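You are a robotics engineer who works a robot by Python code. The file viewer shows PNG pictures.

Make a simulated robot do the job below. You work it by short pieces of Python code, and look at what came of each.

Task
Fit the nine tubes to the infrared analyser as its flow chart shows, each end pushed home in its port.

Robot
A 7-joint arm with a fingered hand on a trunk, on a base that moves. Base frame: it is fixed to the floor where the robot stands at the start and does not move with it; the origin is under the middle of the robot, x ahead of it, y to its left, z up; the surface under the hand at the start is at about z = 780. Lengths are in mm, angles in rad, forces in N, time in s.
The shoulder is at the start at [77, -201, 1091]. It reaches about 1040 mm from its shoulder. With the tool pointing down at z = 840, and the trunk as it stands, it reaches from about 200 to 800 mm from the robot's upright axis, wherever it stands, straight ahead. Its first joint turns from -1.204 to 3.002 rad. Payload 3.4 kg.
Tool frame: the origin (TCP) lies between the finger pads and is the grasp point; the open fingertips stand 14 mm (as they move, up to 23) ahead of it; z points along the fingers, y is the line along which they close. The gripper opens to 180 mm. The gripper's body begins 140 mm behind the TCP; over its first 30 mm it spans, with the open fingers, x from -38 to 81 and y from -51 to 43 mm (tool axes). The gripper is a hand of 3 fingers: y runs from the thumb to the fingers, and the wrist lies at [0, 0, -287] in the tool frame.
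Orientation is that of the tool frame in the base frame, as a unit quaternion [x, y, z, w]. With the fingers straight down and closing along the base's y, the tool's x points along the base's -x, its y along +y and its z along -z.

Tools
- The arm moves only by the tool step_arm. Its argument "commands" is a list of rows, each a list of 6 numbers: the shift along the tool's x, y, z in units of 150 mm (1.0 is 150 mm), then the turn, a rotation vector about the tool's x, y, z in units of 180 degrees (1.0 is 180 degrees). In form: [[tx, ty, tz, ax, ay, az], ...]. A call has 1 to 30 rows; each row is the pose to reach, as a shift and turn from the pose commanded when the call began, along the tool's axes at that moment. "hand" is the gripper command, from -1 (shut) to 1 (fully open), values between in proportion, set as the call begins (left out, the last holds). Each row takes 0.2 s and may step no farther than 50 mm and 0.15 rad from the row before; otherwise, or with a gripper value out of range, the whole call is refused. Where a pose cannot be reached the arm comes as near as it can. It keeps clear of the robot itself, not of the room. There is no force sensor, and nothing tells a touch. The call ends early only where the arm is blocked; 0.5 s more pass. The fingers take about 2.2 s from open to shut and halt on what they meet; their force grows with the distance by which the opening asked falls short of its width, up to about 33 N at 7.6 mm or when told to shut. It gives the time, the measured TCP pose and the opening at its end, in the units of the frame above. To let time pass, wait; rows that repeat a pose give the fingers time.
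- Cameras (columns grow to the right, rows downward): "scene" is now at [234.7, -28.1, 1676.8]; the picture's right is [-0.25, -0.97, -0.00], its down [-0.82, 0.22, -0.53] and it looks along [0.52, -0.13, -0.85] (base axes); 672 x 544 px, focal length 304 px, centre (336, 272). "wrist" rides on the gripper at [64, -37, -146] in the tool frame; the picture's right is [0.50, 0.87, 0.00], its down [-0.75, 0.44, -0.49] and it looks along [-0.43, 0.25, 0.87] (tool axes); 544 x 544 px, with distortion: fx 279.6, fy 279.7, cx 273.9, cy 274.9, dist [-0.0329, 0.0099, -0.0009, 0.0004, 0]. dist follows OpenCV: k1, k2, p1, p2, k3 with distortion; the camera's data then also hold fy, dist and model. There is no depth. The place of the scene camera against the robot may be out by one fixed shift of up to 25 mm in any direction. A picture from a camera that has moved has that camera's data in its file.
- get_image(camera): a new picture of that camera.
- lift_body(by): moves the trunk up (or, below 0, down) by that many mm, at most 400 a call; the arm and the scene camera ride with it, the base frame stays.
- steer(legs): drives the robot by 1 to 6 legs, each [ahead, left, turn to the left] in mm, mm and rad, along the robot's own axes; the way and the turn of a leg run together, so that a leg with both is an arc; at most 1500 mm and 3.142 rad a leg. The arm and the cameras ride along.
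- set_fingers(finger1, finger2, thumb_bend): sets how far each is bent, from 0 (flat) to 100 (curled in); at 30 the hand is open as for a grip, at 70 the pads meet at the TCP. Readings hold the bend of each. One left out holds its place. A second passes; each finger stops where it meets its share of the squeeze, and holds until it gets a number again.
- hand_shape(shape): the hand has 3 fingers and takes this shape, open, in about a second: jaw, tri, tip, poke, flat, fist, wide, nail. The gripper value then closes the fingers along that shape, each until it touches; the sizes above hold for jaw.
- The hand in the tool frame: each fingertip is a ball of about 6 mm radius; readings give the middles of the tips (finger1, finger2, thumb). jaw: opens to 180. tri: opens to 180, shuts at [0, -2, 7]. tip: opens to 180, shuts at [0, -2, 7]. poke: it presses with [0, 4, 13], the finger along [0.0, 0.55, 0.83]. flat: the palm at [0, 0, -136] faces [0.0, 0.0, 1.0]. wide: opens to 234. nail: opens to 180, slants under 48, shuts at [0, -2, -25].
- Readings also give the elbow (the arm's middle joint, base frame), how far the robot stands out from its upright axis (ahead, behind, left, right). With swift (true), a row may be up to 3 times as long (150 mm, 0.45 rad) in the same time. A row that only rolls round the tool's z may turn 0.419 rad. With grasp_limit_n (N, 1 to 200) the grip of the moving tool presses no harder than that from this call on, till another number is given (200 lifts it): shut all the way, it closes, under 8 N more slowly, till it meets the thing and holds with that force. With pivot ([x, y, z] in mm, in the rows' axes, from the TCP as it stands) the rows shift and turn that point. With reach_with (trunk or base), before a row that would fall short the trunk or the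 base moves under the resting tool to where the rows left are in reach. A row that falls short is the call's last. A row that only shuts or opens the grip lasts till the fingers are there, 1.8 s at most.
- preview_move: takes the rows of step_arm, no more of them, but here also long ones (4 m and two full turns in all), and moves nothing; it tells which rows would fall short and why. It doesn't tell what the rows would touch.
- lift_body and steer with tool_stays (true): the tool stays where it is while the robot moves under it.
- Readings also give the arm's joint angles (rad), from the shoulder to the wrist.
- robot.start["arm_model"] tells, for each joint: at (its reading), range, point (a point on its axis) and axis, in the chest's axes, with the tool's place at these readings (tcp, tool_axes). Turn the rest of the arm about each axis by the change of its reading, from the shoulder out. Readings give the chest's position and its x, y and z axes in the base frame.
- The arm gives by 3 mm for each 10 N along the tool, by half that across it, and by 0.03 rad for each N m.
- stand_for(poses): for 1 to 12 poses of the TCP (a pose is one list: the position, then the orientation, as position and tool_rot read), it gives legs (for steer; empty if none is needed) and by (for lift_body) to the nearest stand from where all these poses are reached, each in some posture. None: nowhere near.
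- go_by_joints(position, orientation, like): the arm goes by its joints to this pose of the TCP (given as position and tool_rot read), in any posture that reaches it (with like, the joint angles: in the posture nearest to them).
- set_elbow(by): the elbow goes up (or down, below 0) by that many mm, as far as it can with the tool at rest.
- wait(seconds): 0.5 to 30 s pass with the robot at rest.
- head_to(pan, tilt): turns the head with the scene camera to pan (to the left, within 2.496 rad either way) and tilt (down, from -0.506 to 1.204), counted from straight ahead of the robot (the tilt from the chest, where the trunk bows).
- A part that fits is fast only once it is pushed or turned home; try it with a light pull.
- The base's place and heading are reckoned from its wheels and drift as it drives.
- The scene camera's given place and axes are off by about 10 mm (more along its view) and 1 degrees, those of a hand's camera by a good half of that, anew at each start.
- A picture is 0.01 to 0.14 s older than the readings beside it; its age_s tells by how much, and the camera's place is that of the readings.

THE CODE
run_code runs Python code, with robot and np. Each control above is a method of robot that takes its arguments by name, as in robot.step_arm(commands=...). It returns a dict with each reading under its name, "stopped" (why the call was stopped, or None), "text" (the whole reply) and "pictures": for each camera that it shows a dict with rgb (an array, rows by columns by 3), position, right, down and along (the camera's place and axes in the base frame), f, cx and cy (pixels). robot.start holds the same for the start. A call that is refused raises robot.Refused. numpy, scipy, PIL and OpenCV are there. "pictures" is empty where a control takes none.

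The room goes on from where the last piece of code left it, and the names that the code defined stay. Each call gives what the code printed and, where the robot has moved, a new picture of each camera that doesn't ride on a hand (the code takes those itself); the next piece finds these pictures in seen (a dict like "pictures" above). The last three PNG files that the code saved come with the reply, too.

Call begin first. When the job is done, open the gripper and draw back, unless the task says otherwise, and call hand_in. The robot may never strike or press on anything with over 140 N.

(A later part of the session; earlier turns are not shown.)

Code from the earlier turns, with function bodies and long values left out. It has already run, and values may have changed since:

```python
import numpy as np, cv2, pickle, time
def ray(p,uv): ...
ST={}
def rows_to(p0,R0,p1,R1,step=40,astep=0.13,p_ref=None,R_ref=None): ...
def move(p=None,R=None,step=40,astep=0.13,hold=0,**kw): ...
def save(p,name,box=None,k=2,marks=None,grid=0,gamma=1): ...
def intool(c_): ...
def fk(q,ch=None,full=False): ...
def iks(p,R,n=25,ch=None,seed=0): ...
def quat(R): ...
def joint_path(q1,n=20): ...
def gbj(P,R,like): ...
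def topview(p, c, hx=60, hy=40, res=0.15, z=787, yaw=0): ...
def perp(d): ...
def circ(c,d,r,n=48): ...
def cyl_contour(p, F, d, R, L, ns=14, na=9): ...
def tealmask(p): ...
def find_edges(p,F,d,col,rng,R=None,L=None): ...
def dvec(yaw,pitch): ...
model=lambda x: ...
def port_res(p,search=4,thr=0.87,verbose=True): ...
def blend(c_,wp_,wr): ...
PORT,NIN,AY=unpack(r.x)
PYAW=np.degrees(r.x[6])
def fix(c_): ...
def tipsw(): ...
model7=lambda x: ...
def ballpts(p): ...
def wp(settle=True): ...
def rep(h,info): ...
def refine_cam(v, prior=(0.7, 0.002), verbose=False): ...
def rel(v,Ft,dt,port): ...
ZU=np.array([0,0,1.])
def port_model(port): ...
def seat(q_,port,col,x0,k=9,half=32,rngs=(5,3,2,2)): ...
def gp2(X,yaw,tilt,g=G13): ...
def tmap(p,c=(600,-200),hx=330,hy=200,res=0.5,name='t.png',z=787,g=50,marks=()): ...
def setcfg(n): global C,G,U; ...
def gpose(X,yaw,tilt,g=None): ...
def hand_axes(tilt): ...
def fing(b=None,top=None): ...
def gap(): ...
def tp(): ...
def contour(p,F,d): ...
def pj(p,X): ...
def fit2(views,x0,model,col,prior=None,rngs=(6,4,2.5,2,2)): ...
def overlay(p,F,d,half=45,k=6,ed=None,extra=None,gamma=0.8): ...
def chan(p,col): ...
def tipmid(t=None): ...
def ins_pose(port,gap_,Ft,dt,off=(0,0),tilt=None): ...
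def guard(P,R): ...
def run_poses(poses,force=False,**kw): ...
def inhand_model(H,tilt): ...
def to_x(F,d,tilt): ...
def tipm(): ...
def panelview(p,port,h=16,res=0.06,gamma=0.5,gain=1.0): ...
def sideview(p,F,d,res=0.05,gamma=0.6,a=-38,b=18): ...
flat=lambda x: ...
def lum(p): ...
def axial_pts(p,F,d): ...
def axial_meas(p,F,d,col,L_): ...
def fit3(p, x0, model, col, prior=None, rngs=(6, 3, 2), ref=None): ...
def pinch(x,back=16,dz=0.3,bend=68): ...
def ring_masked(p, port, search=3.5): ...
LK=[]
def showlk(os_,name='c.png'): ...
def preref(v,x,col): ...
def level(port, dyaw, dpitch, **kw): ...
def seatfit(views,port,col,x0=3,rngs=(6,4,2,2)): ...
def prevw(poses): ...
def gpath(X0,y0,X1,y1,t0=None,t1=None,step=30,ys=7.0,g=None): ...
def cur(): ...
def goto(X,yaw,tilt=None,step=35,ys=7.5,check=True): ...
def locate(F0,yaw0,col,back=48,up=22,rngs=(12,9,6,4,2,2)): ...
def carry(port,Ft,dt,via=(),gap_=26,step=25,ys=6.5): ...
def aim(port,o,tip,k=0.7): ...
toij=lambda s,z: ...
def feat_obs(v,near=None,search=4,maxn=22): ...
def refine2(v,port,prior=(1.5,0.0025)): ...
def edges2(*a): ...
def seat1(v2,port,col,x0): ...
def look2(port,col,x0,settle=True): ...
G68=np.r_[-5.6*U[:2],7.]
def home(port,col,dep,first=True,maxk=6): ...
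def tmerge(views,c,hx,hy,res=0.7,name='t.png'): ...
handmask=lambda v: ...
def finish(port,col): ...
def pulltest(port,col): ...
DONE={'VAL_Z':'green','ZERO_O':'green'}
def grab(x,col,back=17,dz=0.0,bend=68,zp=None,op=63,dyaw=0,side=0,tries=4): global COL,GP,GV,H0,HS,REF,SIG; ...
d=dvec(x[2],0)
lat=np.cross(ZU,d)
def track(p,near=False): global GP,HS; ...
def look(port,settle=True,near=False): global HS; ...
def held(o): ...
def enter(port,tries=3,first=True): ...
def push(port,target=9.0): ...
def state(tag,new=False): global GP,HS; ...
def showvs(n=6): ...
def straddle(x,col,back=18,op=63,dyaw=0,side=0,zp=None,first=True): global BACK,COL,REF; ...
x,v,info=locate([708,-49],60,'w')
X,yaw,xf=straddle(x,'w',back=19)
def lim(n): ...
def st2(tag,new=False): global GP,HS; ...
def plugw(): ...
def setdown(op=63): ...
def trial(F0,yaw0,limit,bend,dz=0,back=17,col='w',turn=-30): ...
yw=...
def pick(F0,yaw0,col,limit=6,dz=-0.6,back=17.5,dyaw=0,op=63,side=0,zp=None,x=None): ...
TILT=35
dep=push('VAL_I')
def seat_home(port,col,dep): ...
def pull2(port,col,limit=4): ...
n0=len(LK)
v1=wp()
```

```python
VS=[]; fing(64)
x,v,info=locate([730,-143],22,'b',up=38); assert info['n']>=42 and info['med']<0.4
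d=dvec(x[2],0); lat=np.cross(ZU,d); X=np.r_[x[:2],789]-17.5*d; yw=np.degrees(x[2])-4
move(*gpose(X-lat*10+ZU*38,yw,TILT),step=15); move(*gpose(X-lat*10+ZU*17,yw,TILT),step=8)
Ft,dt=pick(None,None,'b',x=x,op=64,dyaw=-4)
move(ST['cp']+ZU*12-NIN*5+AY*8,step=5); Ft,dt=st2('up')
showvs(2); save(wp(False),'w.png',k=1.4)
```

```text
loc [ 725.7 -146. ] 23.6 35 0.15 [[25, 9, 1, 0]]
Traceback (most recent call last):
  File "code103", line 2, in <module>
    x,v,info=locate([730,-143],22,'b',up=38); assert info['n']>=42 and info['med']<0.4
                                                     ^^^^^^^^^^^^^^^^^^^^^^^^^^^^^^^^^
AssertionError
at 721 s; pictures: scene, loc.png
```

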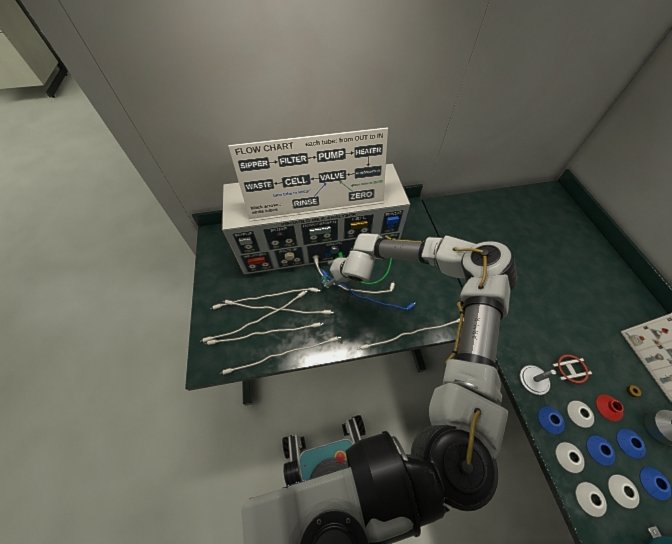

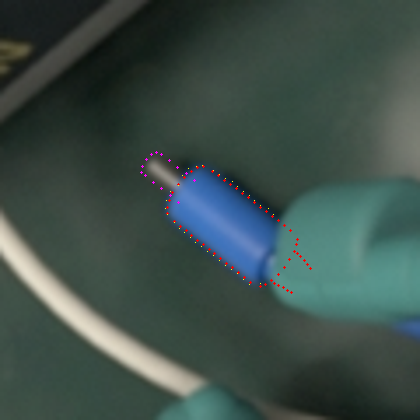

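```python
d=dvec(x[2],0); lat=np.cross(ZU,d); X=np.r_[x[:2],789]-17.5*d; yw=np.degrees(x[2])-4
move(*gpose(X-lat*10+ZU*38,yw,TILT),step=15); move(*gpose(X-lat*10+ZU*17,yw,TILT),step=8)
Ft,dt=pick(None,None,'b',x=x,op=64,dyaw=-4)
move(ST['cp']+ZU*12-NIN*5+AY*8,step=5); Ft,dt=st2('up')
showvs(2); save(wp(False),'w.png',k=1.4)
```

```text
pre: z 788.7 lat -1.5 back 18.8 n 41 0.25
shut   h [18.  -0.1  1.2] [ 5.  -1.5] 33 0.17 open 22.9 f1 [  2.  -13.2  -1.3] f2 [ 1.5  9.7 -1. ] plugz 788.8
up     h [18.1 -0.4  0.2] [ 3.4 -2.3] 34 0.15 open 22.4 f1 [  1.2 -13.8  -1.1] f2 [ 1.1  8.6 -0.9] plugz 798.2
at 732 s; pictures: scene, c.png, w.png
```

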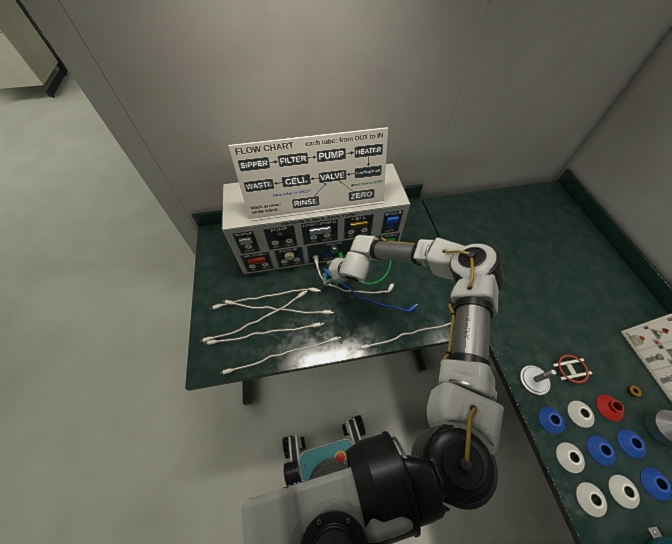

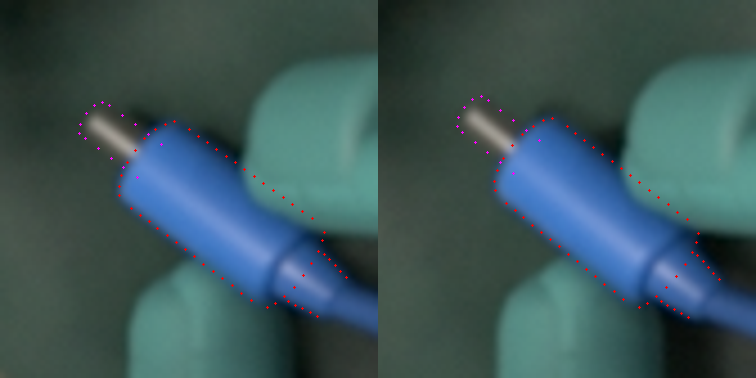

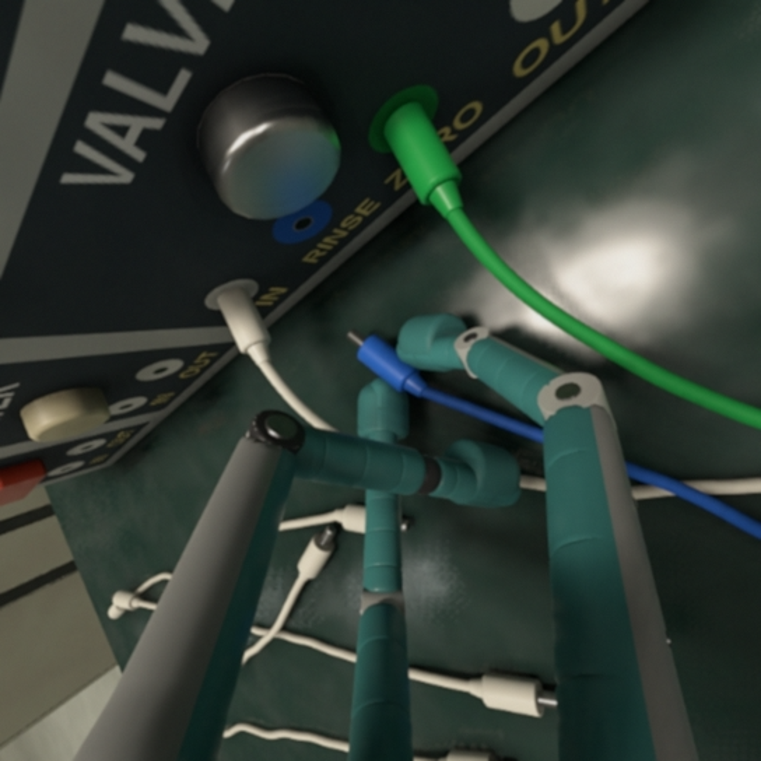

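```python
vt=intool(wp(False))
for nm,uv,xx in (('knuckle',(276/1.4,430/1.4),7),('distal',(431/1.4,474/1.4),5),('tip',(505/1.4,478/1.4),0)):
    r_=ray(vt,*uv) if True else None
    r_=np.array(r_,float); t_=(xx-vt['position'][0])/r_[0]; print(nm,(vt['position']+t_*r_).round(1), 'mm/px',round(t_/280,2))
n0=len(LK)
if carry('VAL_R',Ft,dt,via=[[695,-172,820]],step=15,ys=5):
    ok=enter('VAL_R'); showlk(LK[n0:][-4:])
```

```text
Traceback (most recent call last):
  File "code105", line 3, in <module>
    r_=ray(vt,*uv) if True else None
       ~~~^^^^^^^^
TypeError: ray() takes 2 positional arguments but 3 were given
at 732 s; pictures: none, as the robot has not moved
```

```python
for nm,uv,xx in (('knuckle',(276/1.4,430/1.4),7),('distal',(431/1.4,474/1.4),5),('tip',(505/1.4,478/1.4),0)):
    r_=np.array(ray(vt,uv),float); t_=(xx-vt['position'][0])/r_[0]; print(nm,(vt['position']+t_*r_).round(1), 'mm/px',round(t_/280,2))
print(ST['r']['fingertips'])
n0=len(LK)
if carry('VAL_R',Ft,dt,via=[[695,-172,820]],step=15,ys=5):
    ok=enter('VAL_R'); showlk(LK[n0:][-4:])
```

```text
Traceback (most recent call last):
  File "code106", line 2, in <module>
    r_=np.array(ray(vt,uv),float); t_=(xx-vt['position'][0])/r_[0]; print(nm,(vt['position']+t_*r_).round(1), 'mm/px',round(t_/280,2))
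                                                                                                                      ~~~~~^^^^^^^^^^
TypeError: type numpy.ndarray doesn't define __round__ method
at 732 s; pictures: none, as the robot has not moved
```

```python
for nm,uv,xx in (('knuckle',(276/1.4,430/1.4),7),('distal',(431/1.4,474/1.4),5),('tip',(505/1.4,478/1.4),0)):
    r_=np.array(ray(vt,uv),float).ravel(); t_=(xx-vt['position'][0])/r_[0]; print(nm,(vt['position']+t_*r_).round(1), 'mm/px',round(float(t_)/280,2))
print(ST['r']['fingertips'])
n0=len(LK)
if carry('VAL_R',Ft,dt,via=[[695,-172,820]],step=15,ys=5):
    ok=enter('VAL_R'); showlk(LK[n0:][-4:])
```

```text
Traceback (most recent call last):
  File "code107", line 2, in <module>
    r_=np.array(ray(vt,uv),float).ravel(); t_=(xx-vt['position'][0])/r_[0]; print(nm,(vt['position']+t_*r_).round(1), 'mm/px',round(float(t_)/280,2))
                                                                                      ~~~~~~~~~~~~~~^~~~~~
ValueError: operands could not be broadcast together with shapes (3,) (6,)
at 732 s; pictures: none, as the robot has not moved
```

```python
for nm,uv,xx in (('knuckle',(276/1.4,430/1.4),7),('distal',(431/1.4,474/1.4),5),('tip',(505/1.4,478/1.4),0)):
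    o_,r_=ray(vt,uv); t_=(xx-o_[0])/r_[0]; print(nm,(o_+t_*r_).round(1), 'mm/px',round(float(t_)/280,2))
print(ST['r']['fingertips'])
n0=len(LK)
if carry('VAL_R',Ft,dt,via=[[695,-172,820]],step=15,ys=5):
    ok=enter('VAL_R'); showlk(LK[n0:][-4:])
```

```text
knuckle [  7.  -32.9 -66.8] mm/px 0.37
distal [  5.   16.  -54.9] mm/px 0.45
tip [  0.   57.  -31.1] mm/px 0.59
[[13.8, 6.6, 8.6], [-8.6, 6.6, 8.4], [-0.2, 53.2, -38.1]]
  h [18.1 -0.3 -0.1] [ 3.9 -2. ] 33 0.17 ax 0.1 | tip [-14.8  -1.3  -1.1] [-0.3  0.1] n 23 give [-0.8 -0.9 -0.9] open 22.4
  h [18.2 -0.3 -0.1] [ 3.6 -1.2] 34 0.34 ax 0.1 | tip [-9.8 -0.7  0.3] [0.2 1. ] n 23 give [-0.3 -1.2 -0.6] open 22.4
  h [18.3 -0.3 -0.2] [ 3.3 -0.6] 34 0.25 ax 1.4 | tip [-3.8 -0.5 -0.5] [0.3 0.6] n 23 give [-0.5 -1.6 -1.2] open 22.4
  h [18.3 -0.4 -0.2] [3.3 0.7] 34 0.29 ax 2.9 | tip [ 2.5 -0.1  0.8] [0.3 1.8] n 23 give [-0.8 -1.7 -1. ] open 22.4
entered
at 741 s; pictures: scene, c.png
```

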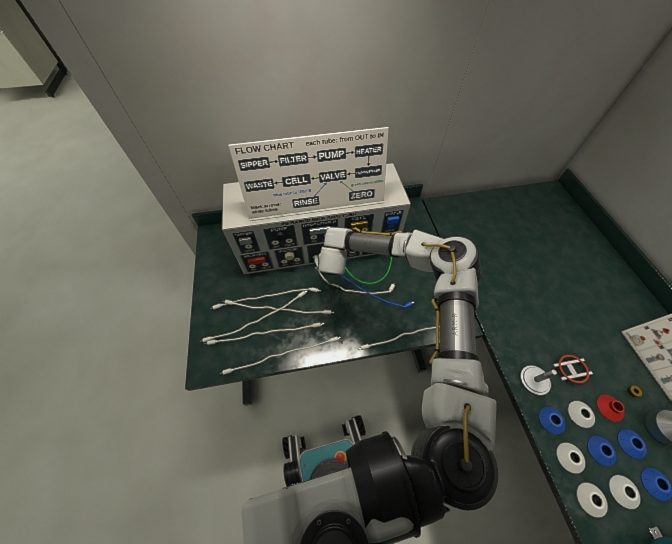

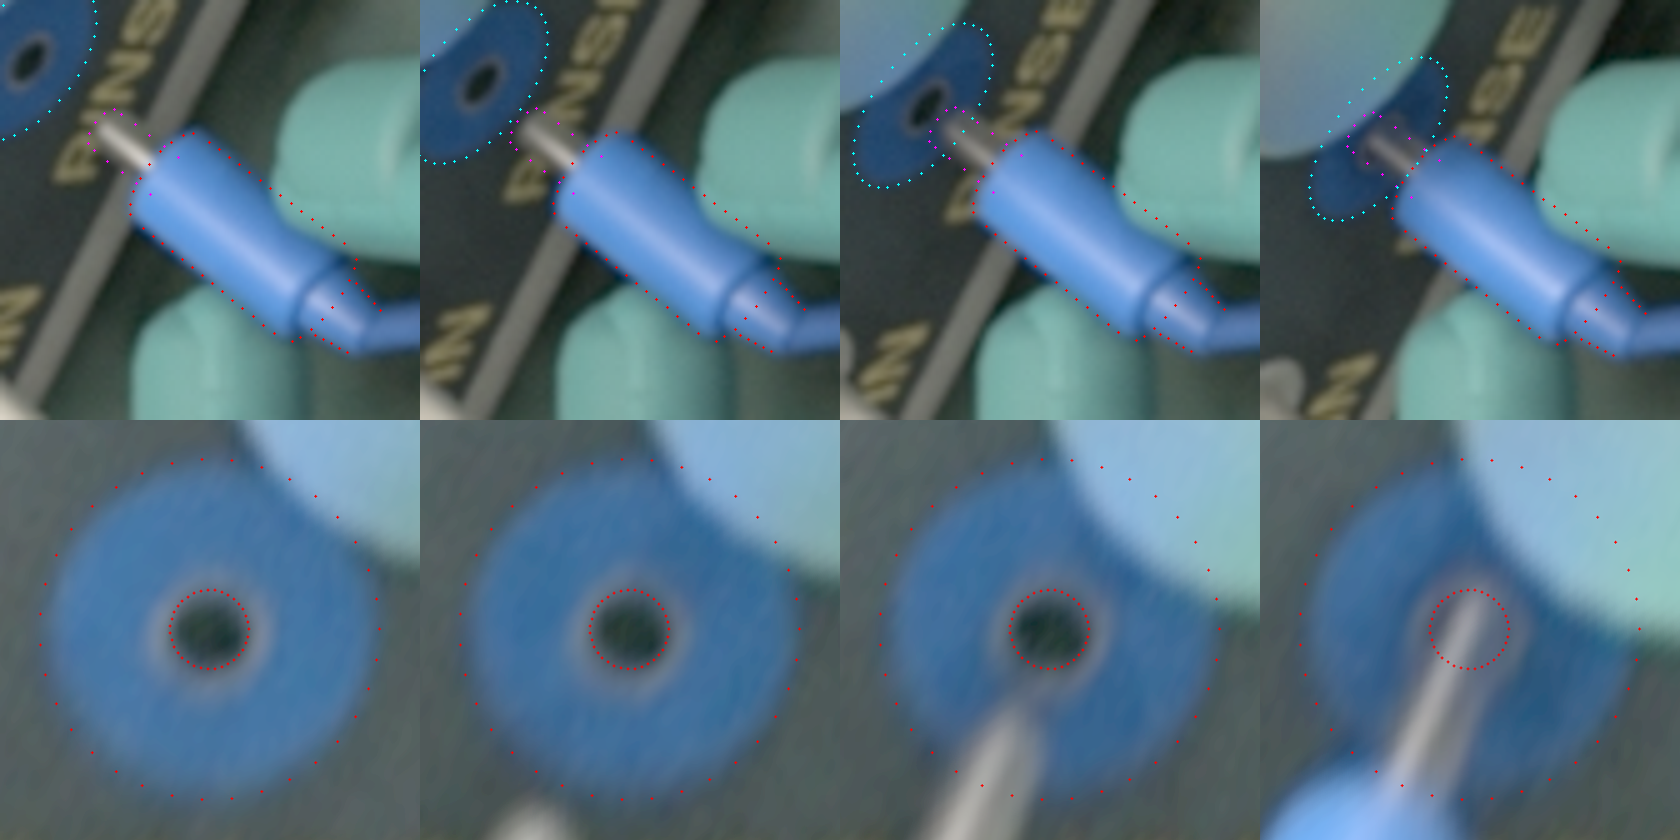

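```python
n0=len(LK); dep=push('VAL_R'); print(dep)
if dep>6.5: o=seat_home('VAL_R','b',dep)
showlk(LK[n0:][-4:])
```

```text
h [18.3 -0.4 -0.1] [4.  0.4] 26 0.23 ax nan | tip [6.  0.4 1.3] [-0.4 -0.3] n 23 give [-0.4 -0.9 -0.4] open 22.4
  h [18.  -0.4 -0.1] [ 4.9 -1.3] 24 0.19 ax nan | tip [8.9 0.1 0.6] [-1.3 -2.1] n 23 give [-0.1 -0.8 -0.2] open 22.4
8.92569395439778
  seat gap 2.7 [-0.3  4.5] 42 0.26 | tips [-42.4  -1.1  -2. ] give [ 0.3 -1.   0.3] open 34.4 n 23
  seat gap -0.1 [-1.5 -0.4] 23 0.23 | tips [-32.9  -0.   -0.1] give [ 0.  -0.4 -0.2] open 20.4 n 23
  seat gap 0.2 [-0.  -0.2] 21 0.21 | tips [-30.6  -0.4   1.9] give [-0.3 -1.4 -0.1] open 17.9 n 23
  seat gap 0.1 [-0.4 -0.2] 21 0.2 | tips [-29.2   0.4  -0.7] give [-0.2 -1.1  0. ] open 20.4 n 23
  lead -28.6
  seat gap 0.1 [-0.4 -0.2] 20 0.25 | tips [-29.3  -1.3  -1.3] give [-1.3 -1.9 -0.3] open 20.2 n 23
  pull grip 24.2
  seat gap -0.3 [-0.6  0.9] 37 0.17 | tips [-45.6  -1.    5.4] give [ 0.5 -0.8 -0.2] open 33.6 n 23
at 766 s; pictures: scene, c.png
```

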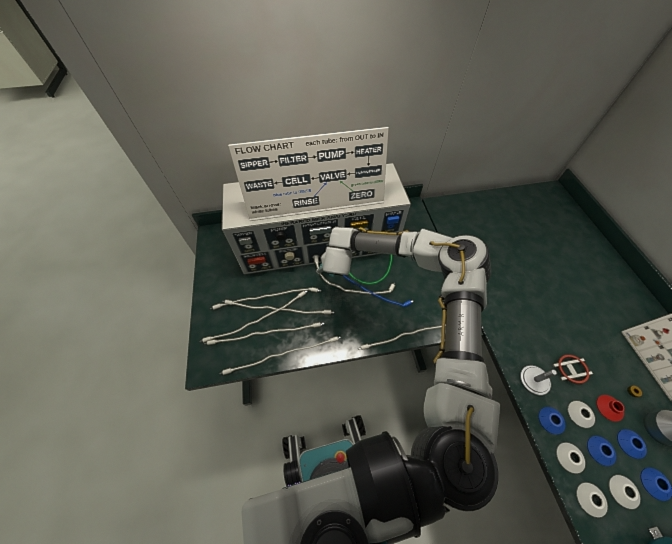

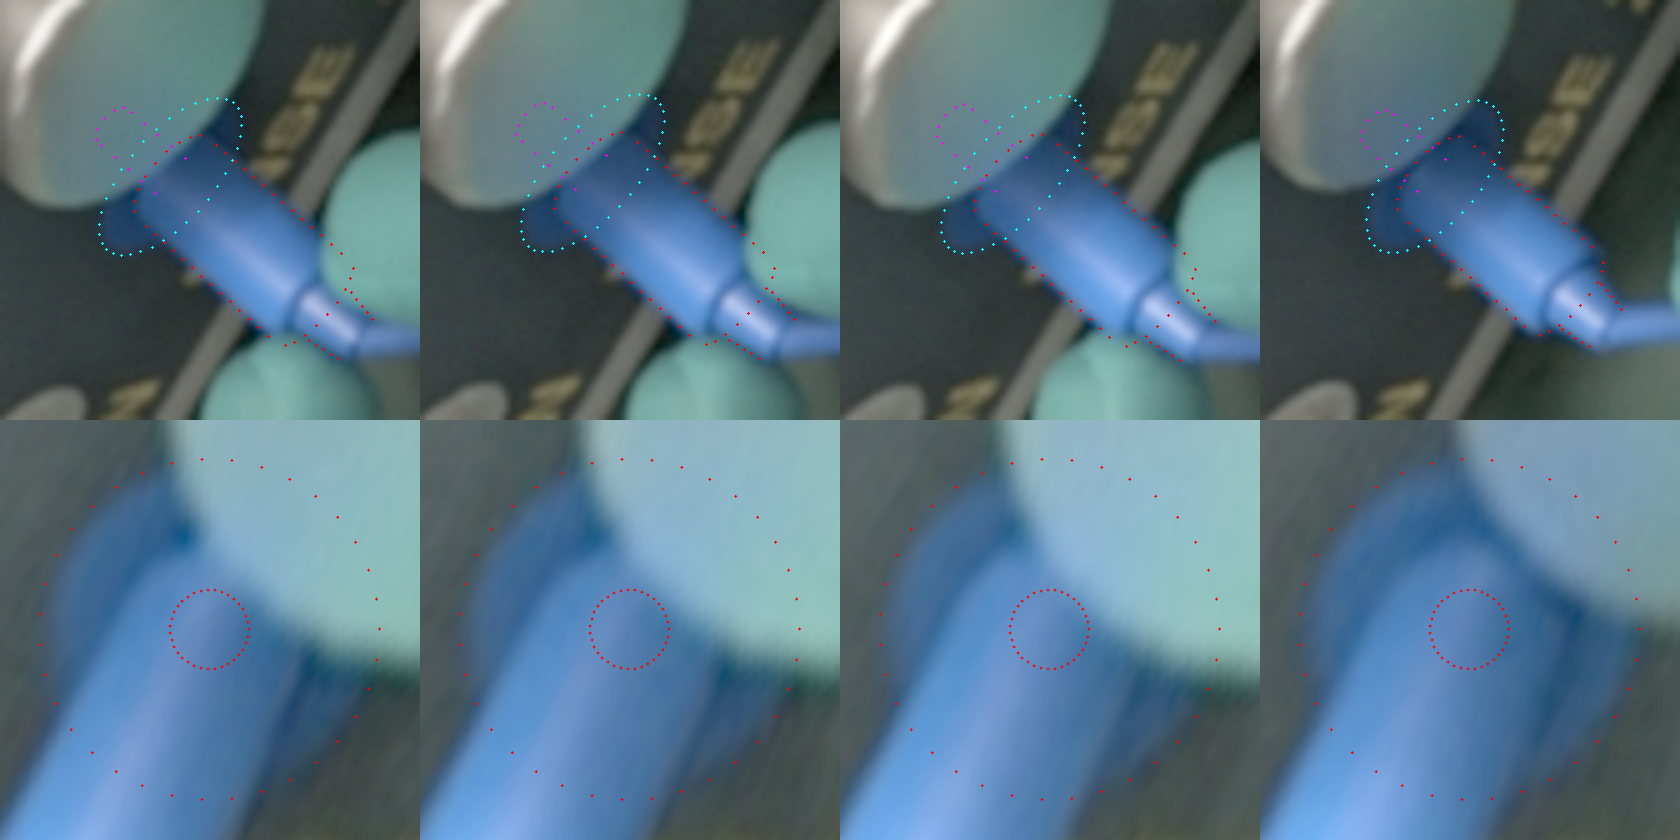

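```python
DONE['VAL_R']='blue'
def away(): move(ST['cp']-NIN*30+ZU*30,step=20)
away(); goto([560,-230,930],20); goto([400,-260,880],88)
VS=[]
Ft,dt=pick([383,-200],90,'w')
move(ST['cp']+ZU*14+[4,0,0],step=5); Ft,dt=st2('up')
showvs(2)
```

```text
loc [ 383.7 -202.6] 91.2 50 0.11 [[28, 9, 4, 9]]
 pre: z 788.6 lat -0.3 back 19.3 n 43 0.18
shut   h [19.  -0.2  0.7] [8.  0.8] 33 0.07 open 23.3 f1 [ 3.5 -7.9  2.2] f2 [-0.2 14.9 -1.1] plugz 789.2
up     h [19.5 -0.6  0.1] [7.4 4. ] 36 0.12 open 23.9 f1 [ 1.9 -8.  -0.6] f2 [-1.6 15.6 -2.3] plugz 800.9
at 783 s; pictures: scene, c.png
```

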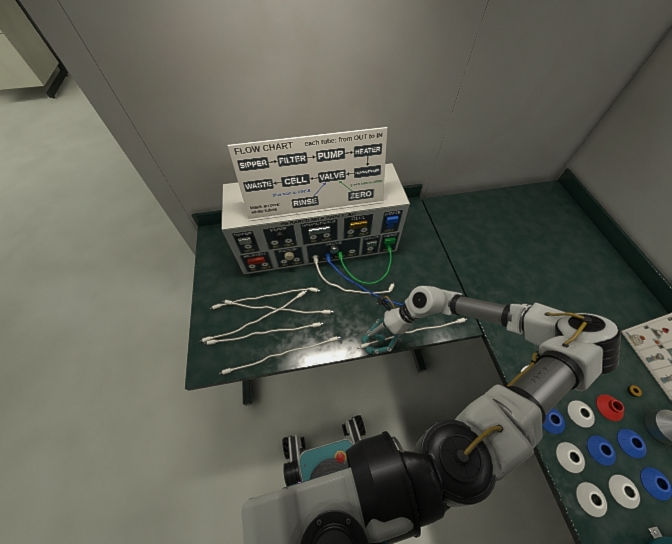

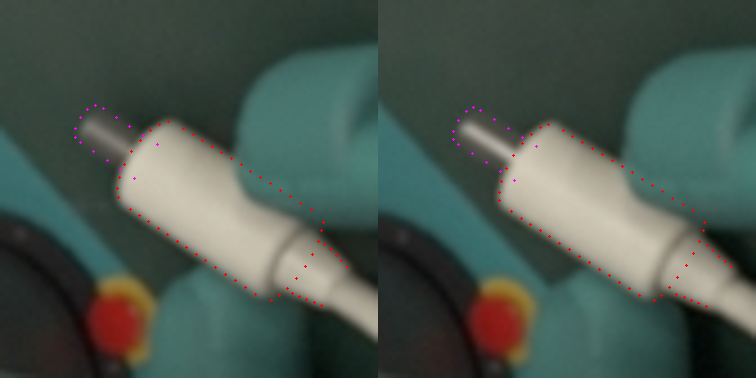

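```python
n0=len(LK); X0=cur()[0]
if carry('WASTE_I',Ft,dt,via=[X0+[25,-5,25],[490,-250,870],[600,-315,865]],step=22,ys=5):
    ok=enter('WASTE_I'); showlk(LK[n0:][-4:])
```

```text
h [19.1 -0.2 -0. ] [13.9 10.2] 30 0.08 ax 0.1 | tip [-13.7  -4.1   4.4] [-6.4  6.3] n 22 give [ 0.7 -0.6  0.9] open 24.7
  h [19.6 -0.1  0.4] [15.7 12. ] 32 0.17 ax 0.4 | tip [-10.5  -1.8   1.2] [-1.7  1.7] n 22 give [-0.2 -1.3  0.5] open 24.2
  h [19.7 -0.1  0.5] [15.3 13.2] 34 0.13 ax nan | tip [-3.   0.6  0.2] [0.2 1.1] n 19 give [ 0.4 -0.5 -0.2] open 24.2
  h [19.6 -0.1  0.5] [15.9 13.5] 33 0.22 ax nan | tip [ 2.6 -0.5  0.1] [-0.3  1.4] n 17 give [ 0.3 -0.7 -0.3] open 24.2
entered
at 795 s; pictures: scene, c.png
```

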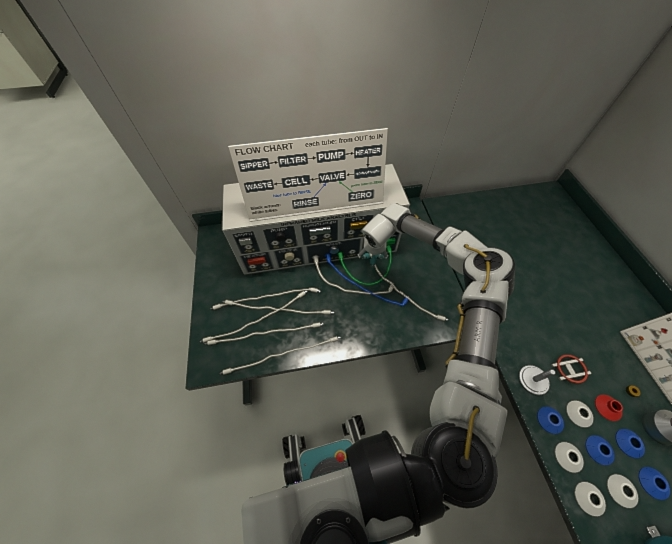

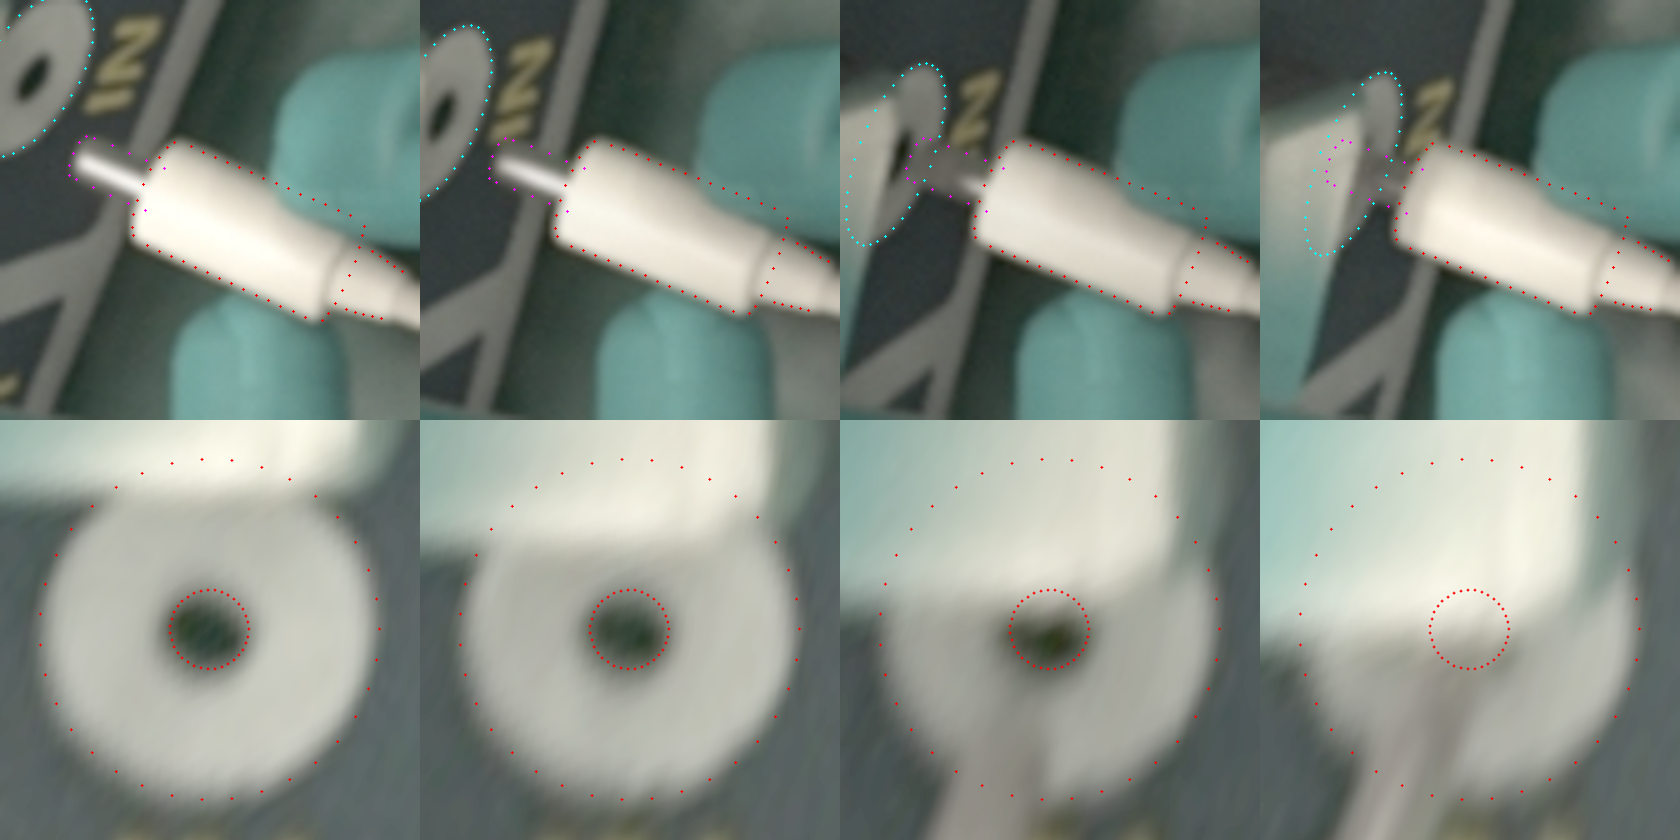

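```python
def fin(port,col,name):
    n0=len(LK); dep=push(port)
    if dep>6.5:
        o=seat_home(port,col,dep)
        if o['x'][0]<0.8 and o['info']['n']>=25 and o['tips'][0]<-40: DONE[port]=name; print('HOME',port)
    showlk(LK[n0:][-3:])
fin('WASTE_I','w','W2')
```

```text
h [18.5  0.   0.3] [14.8 13.6] 22 0.13 ax nan | tip [ 5.5 -0.6  0. ] [0.7 1.5] n 16 give [ 0.3 -1.4 -0.4] open 23.9
  h [18.8  0.5  0.4] [14.6 13.8] 23 0.16 ax nan | tip [ 7.9 -0.2  0.3] [1.  1.7] n 16 give [-0.2 -1.2 -0.1] open 22.9
  h [18.6  0.5  0.4] [14.5 14. ] 23 0.1 ax 2.1 | tip [ 9.1 -0.1  0.6] [1.1 1.8] n 15 give [ 0.1 -1.2  0.1] open 22.9
  seat gap 2.5 [-0.1  4.8] 42 0.18 | tips [-41.1  -0.6  -2.1] give [ 0.5 -0.7  0.5] open 33.5 n 22
  seat gap 1.8 [ 0.6 -0. ] 25 0.28 | tips [-31.6  -0.4  -0.4] give [ 0.4 -1.1  0.2] open 19.2 n 22
  seat gap 0.2 [-0.8 -0.2] 23 0.28 | tips [-29.6  -0.7   1.2] give [-0.5 -1.1  1. ] open 20.8 n 22
  lead -30.0
  seat gap 0.2 [-1.6 -0.1] 25 0.18 | tips [-29.6  -0.5   1.1] give [-1.  -1.4  0.8] open 20.7 n 22
  pull grip 24.5
  seat gap -0.2 [-0.6  1.2] 42 0.25 | tips [-47.1  -0.7   6.2] give [-0.6 -1.2 -0.1] open 34.0 n 22
HOME WASTE_I
at 818 s; pictures: scene, c.png
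```

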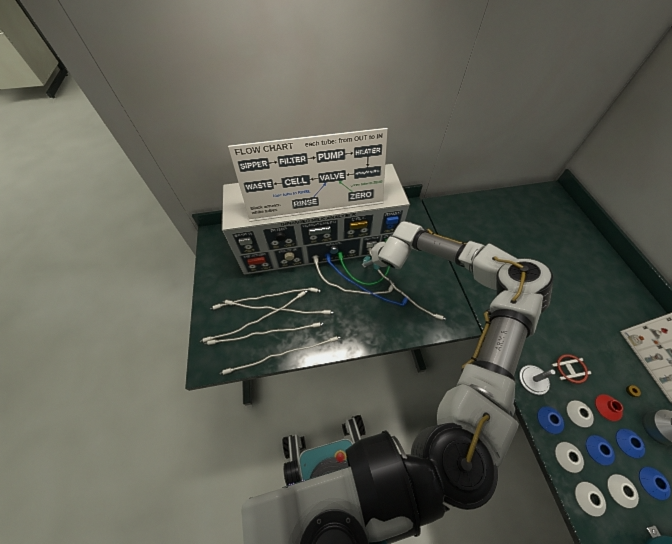

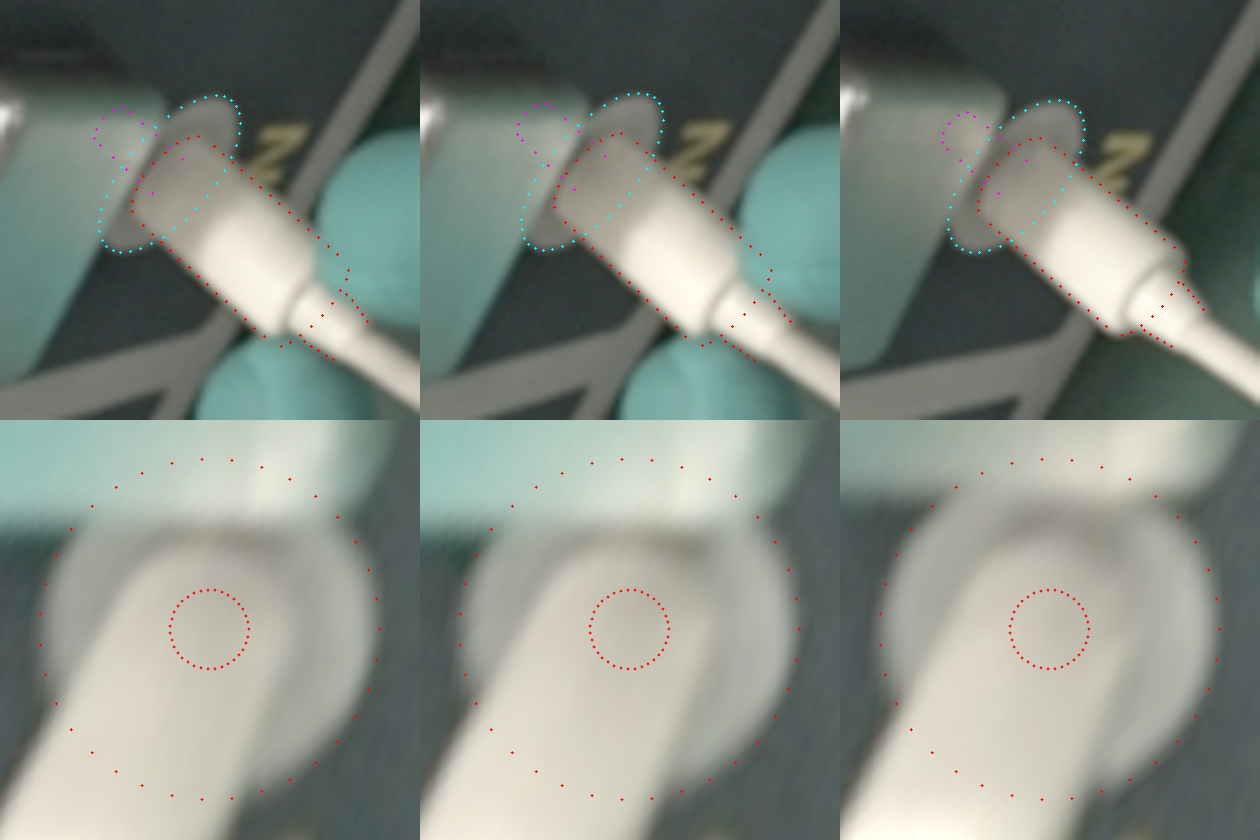

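```python
away(); goto([600,-250,930],-40); goto([450,-70,880],-88)
VS=[]
Ft,dt=pick([437,-128],-88,'w')
move(ST['cp']+ZU*14,step=5); Ft,dt=st2('up')
showvs(2)
```

```text
loc [ 436.9 -129.1] -87.0 50 0.11 [[28, 8, 4, 10]]
 pre: z 787.9 lat 0.2 back 21.0 n 44 0.18
shut   h [19.1 -0.3  0.2] [ 0.  -0.4] 32 0.1 open 22.4 f1 [  1.7 -11.7  -0.7] f2 [ 1.  10.7 -0.2] plugz 787.5
up     h [18.7 -0.4  0.2] [0.3 1.2] 35 0.15 open 22.4 f1 [  1.7 -11.7  -0.7] f2 [ 1.  10.7 -0.2] plugz 802.4
at 835 s; pictures: scene, c.png
```

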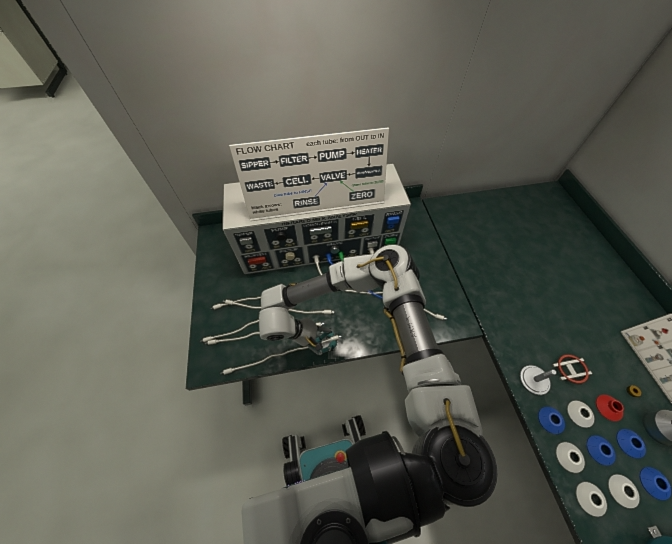

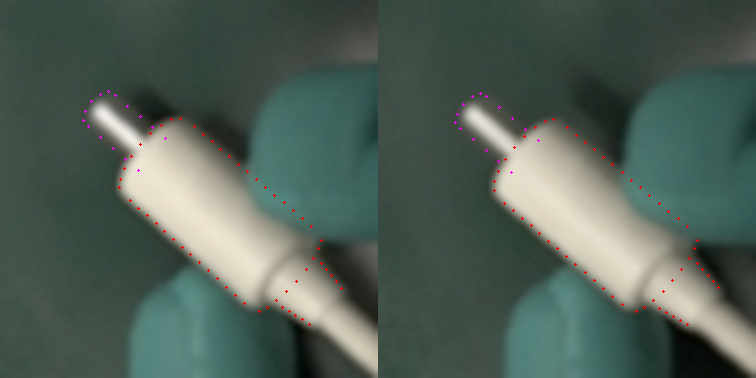

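```python
def path(pts,step=25,ys=6):
    X0,y0,t0=cur(); ps=[]
    for p_ in pts:
        X1,y1=np.array(p_[:3],float),p_[3]; t1=p_[4] if len(p_)>4 else TILT
        ps+=gpath(X0,y0,X1,y1,t0,t1,step,ys); X0,y0,t0=X1,y1,t1
    ps=rows_to(ST['cp'],ST['cR'],*ps[0],step=45,astep=0.145)+ps[1:]
    t=prevw(ps[::-1][::max(1,len(ps)//12)][::-1])
    if not t.startswith('every'): print('PREVIEW',t); return False
    return run_poses(ps)
path([[440,-150,812,-87],[440,-330,818,-85],[470,-400,835,-70],[560,-360,850,-45]]); Ft,dt=st2('mid')
n0=len(LK)
if VS[-1][3]['n']>20 and carry('VAL_O',Ft,dt,via=[],step=20,ys=5):
    ok=enter('VAL_O'); showlk(LK[n0:][-4:])
```

```text
mid    h [19.2 -0.4  0.1] [-0.6  4.6] 33 0.19 open 23.2 f1 [  1.7 -11.7  -0.7] f2 [ 0.6 11.5 -0.9] plugz 849.5
  h [19.1 -0.4 -0.1] [-0.3  4.1] 35 0.24 ax 0.2 | tip [-14.4  -1.6  -0.6] [-0.4 -0.4] n 23 give [-0.3 -1.6 -0.2] open 22.5
  h [19.1 -0.4 -0.1] [-0.5  4. ] 35 0.22 ax 0.1 | tip [-9.9 -0.2 -0. ] [ 0.2 -0.2] n 23 give [-0.  -1.2 -0. ] open 22.5
  h [19.1 -0.4  0.1] [-0.8  4.6] 36 0.22 ax 1.4 | tip [-3.8 -0.5  0.5] [0.5 0.4] n 22 give [-0.3 -1.5  0. ] open 22.5
  h [19.4 -0.4  0.2] [-0.3  7.5] 34 0.22 ax 4.0 | tip [3.4 0.3 0.9] [0.  3.3] n 22 give [ 0.1 -1.  -0.8] open 22.4
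entered
at 849 s; pictures: scene, c.png
```

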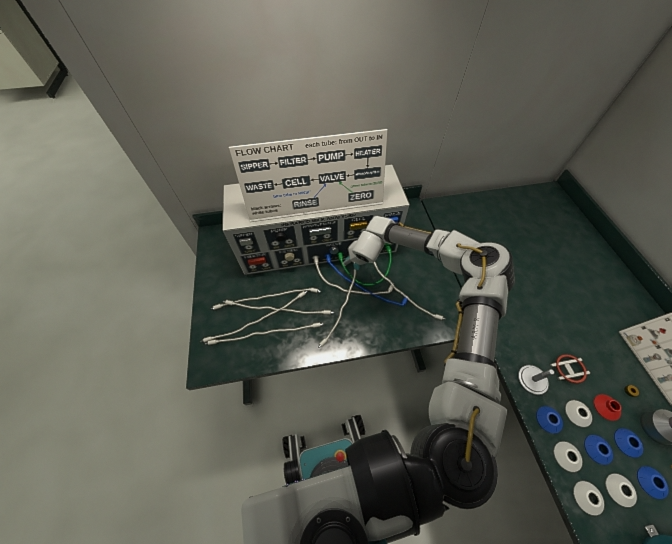

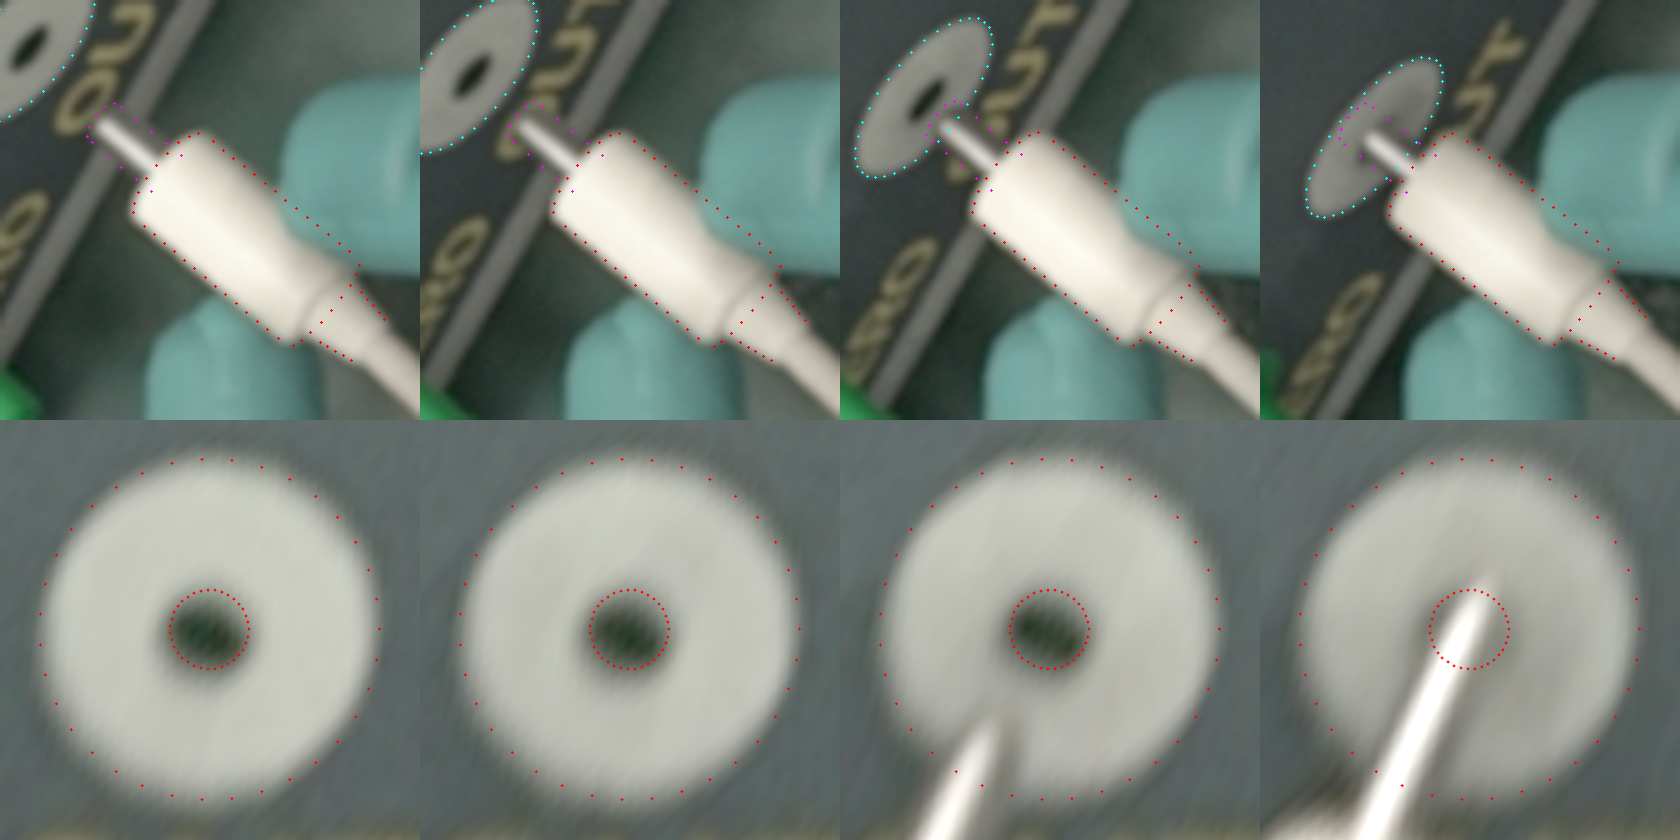

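```python
fin('VAL_O','w','W7')
if 'VAL_O' in DONE:
    away(); goto([520,-330,990],-4,20); v1=wp(); goto([470,-230,990],-4,20); v2=wp()
    tmap(v1,(570,-330),330,230,0.55); tmap(v2,(570,-230),330,230,0.55,name='t2.png')
```

```text
h [19.2 -0.4  0.2] [-0.5  6.3] 27 0.2 ax nan | tip [ 6.4 -0.4  0.3] [-0.3 -1.2] n 22 give [ 0.3 -1.8 -0.5] open 22.4
  h [19.2 -0.4  0.3] [-0.5  6. ] 27 0.22 ax nan | tip [ 9.  -0.3  0.4] [-0.3 -1.4] n 22 give [ 0.4 -1.7 -0.4] open 22.4
  seat gap 2.9 [-2.8  4.9] 41 0.22 | tips [-41.8  -1.   -2. ] give [ 0.3 -1.2  0.2] open 33.9 n 22
  seat gap 2.2 [-0.1 -0.1] 25 0.25 | tips [-32.8  -0.6  -0.3] give [-0.2 -1.6 -0.4] open 19.0 n 22
  seat gap 0.3 [-0.1 -0.1] 25 0.13 | tips [-29.6   0.2   1.2] give [ 0.1 -1.3 -0.3] open 20.0 n 22
  lead -30.4
  seat gap -0.2 [-0.9 -0.2] 23 0.3 | tips [-30.1  -0.1   2.3] give [-0.9 -1.3 -0. ] open 17.8 n 22
  pull grip 24.8
  seat gap 2.3 [-2.2  4.8] 42 0.18 | tips [-46.5  -1.7   5.9] give [-0.1 -1.1 -0. ] open 33.4 n 22
at 872 s; pictures: scene, c.png
```

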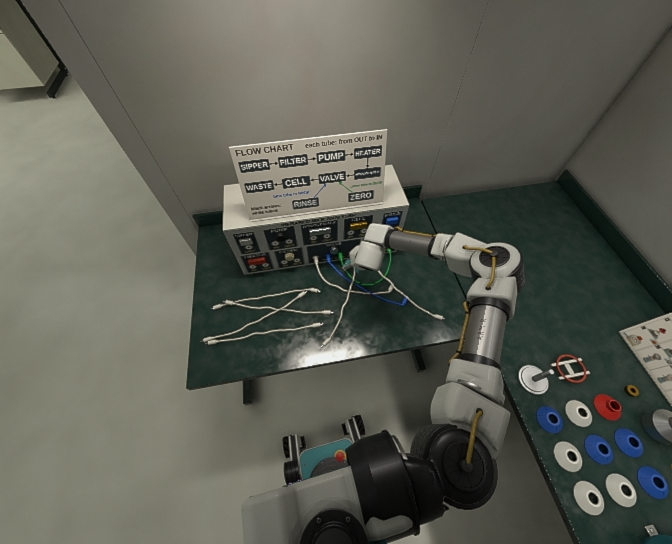

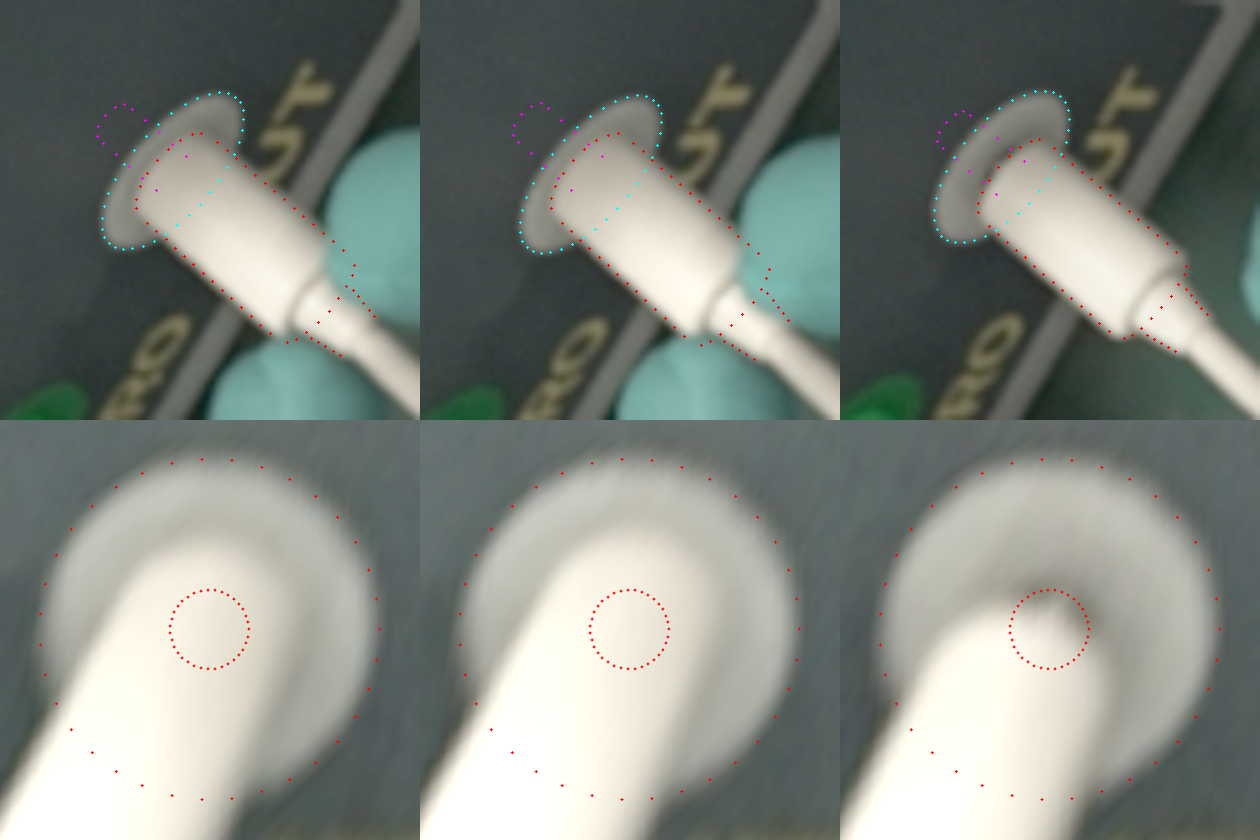

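```python
def lead(port): return (ST['cp']+ST['cR']@G68-PORT[port])@NIN
def seat_home(port,col,dep,first=True,L=-26.4):
    fing(64); lim(200)
    o=home(port,col,dep,first)
    if 'tips' not in o or o['tips'][0]<-31 or o['tips'][0]>-20: print('not flush'); return o
    while lead(port)<L-0.3 and o['tips'][0]<-26.5 and abs(o['tips'][2])<4.5:
        t=o['tips']; move(ST['cp']+NIN*min(2.0,L-lead(port))-ZU*np.clip(t[2]-0.5,-2,2)*0.8-AY*np.clip(t[1],-1.5,1.5)*0.7,step=1); o=look2(port,col,0.3)
    return pull2(port,col)
def okhome(o): return o['x'][0]<0.8 and o['info']['n']>=25 and o['tips'][0]<-40 and np.degrees(o['x'][2])<3.2
def fin(port,col,name):
    n0=len(LK); dep=push(port)
    if dep>6.5:
        o=seat_home(port,col,dep)
        if not okhome(o) and o['tips'][0]<-40 and 1<o['x'][0]<5 and o['info']['n']>=25: print('again'); o=seat_home(port,col,12-o['x'][0],False,-25.2)
        if okhome(o): DONE[port]=name; print('HOME',port)
    showlk(LK[n0:][-3:])
n0=len(LK); o=seat_home('VAL_O','w',9.5,False); showlk(LK[n0:][-3:])
if okhome(o):
    DONE['VAL_O']='W7'
    away(); goto([520,-330,990],-4,20); v1=wp(); goto([470,-230,990],-4,20); v2=wp()
    tmap(v1,(570,-330),330,230,0.55); tmap(v2,(570,-230),330,230,0.55,name='t2.png')
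```

```text
seat gap 0.9 [ 0.2 -0.1] 25 0.28 | tips [-31.1   0.2   0.1] give [-0.1 -1.1  0. ] open 19.7 n 22
  seat gap 0.3 [-0.5 -0.2] 23 0.27 | tips [-29.8  -0.1   0.6] give [-0.6 -1.1 -0.4] open 18.7 n 22
  seat gap -0.2 [-0.6 -0.2] 23 0.23 | tips [-29.6  -0.7   1.8] give [-0.3 -1.  -0.2] open 19.6 n 22
  lead -29.0
  seat gap -3.3 [ 0.2 -0.2] 30 0.4 | tips [-25.4   0.3  -2. ] give [ 0.1 -1.5 -1.1] open 20.9 n 22
  pull grip 23.8
  seat gap -0.6 [-1.3  2.4] 42 0.25 | tips [-46.4  -0.7   5.3] give [ 0.3 -1.1 -0.8] open 34.4 n 22
at 895 s; pictures: scene, c.png, t.png, t2.png
```

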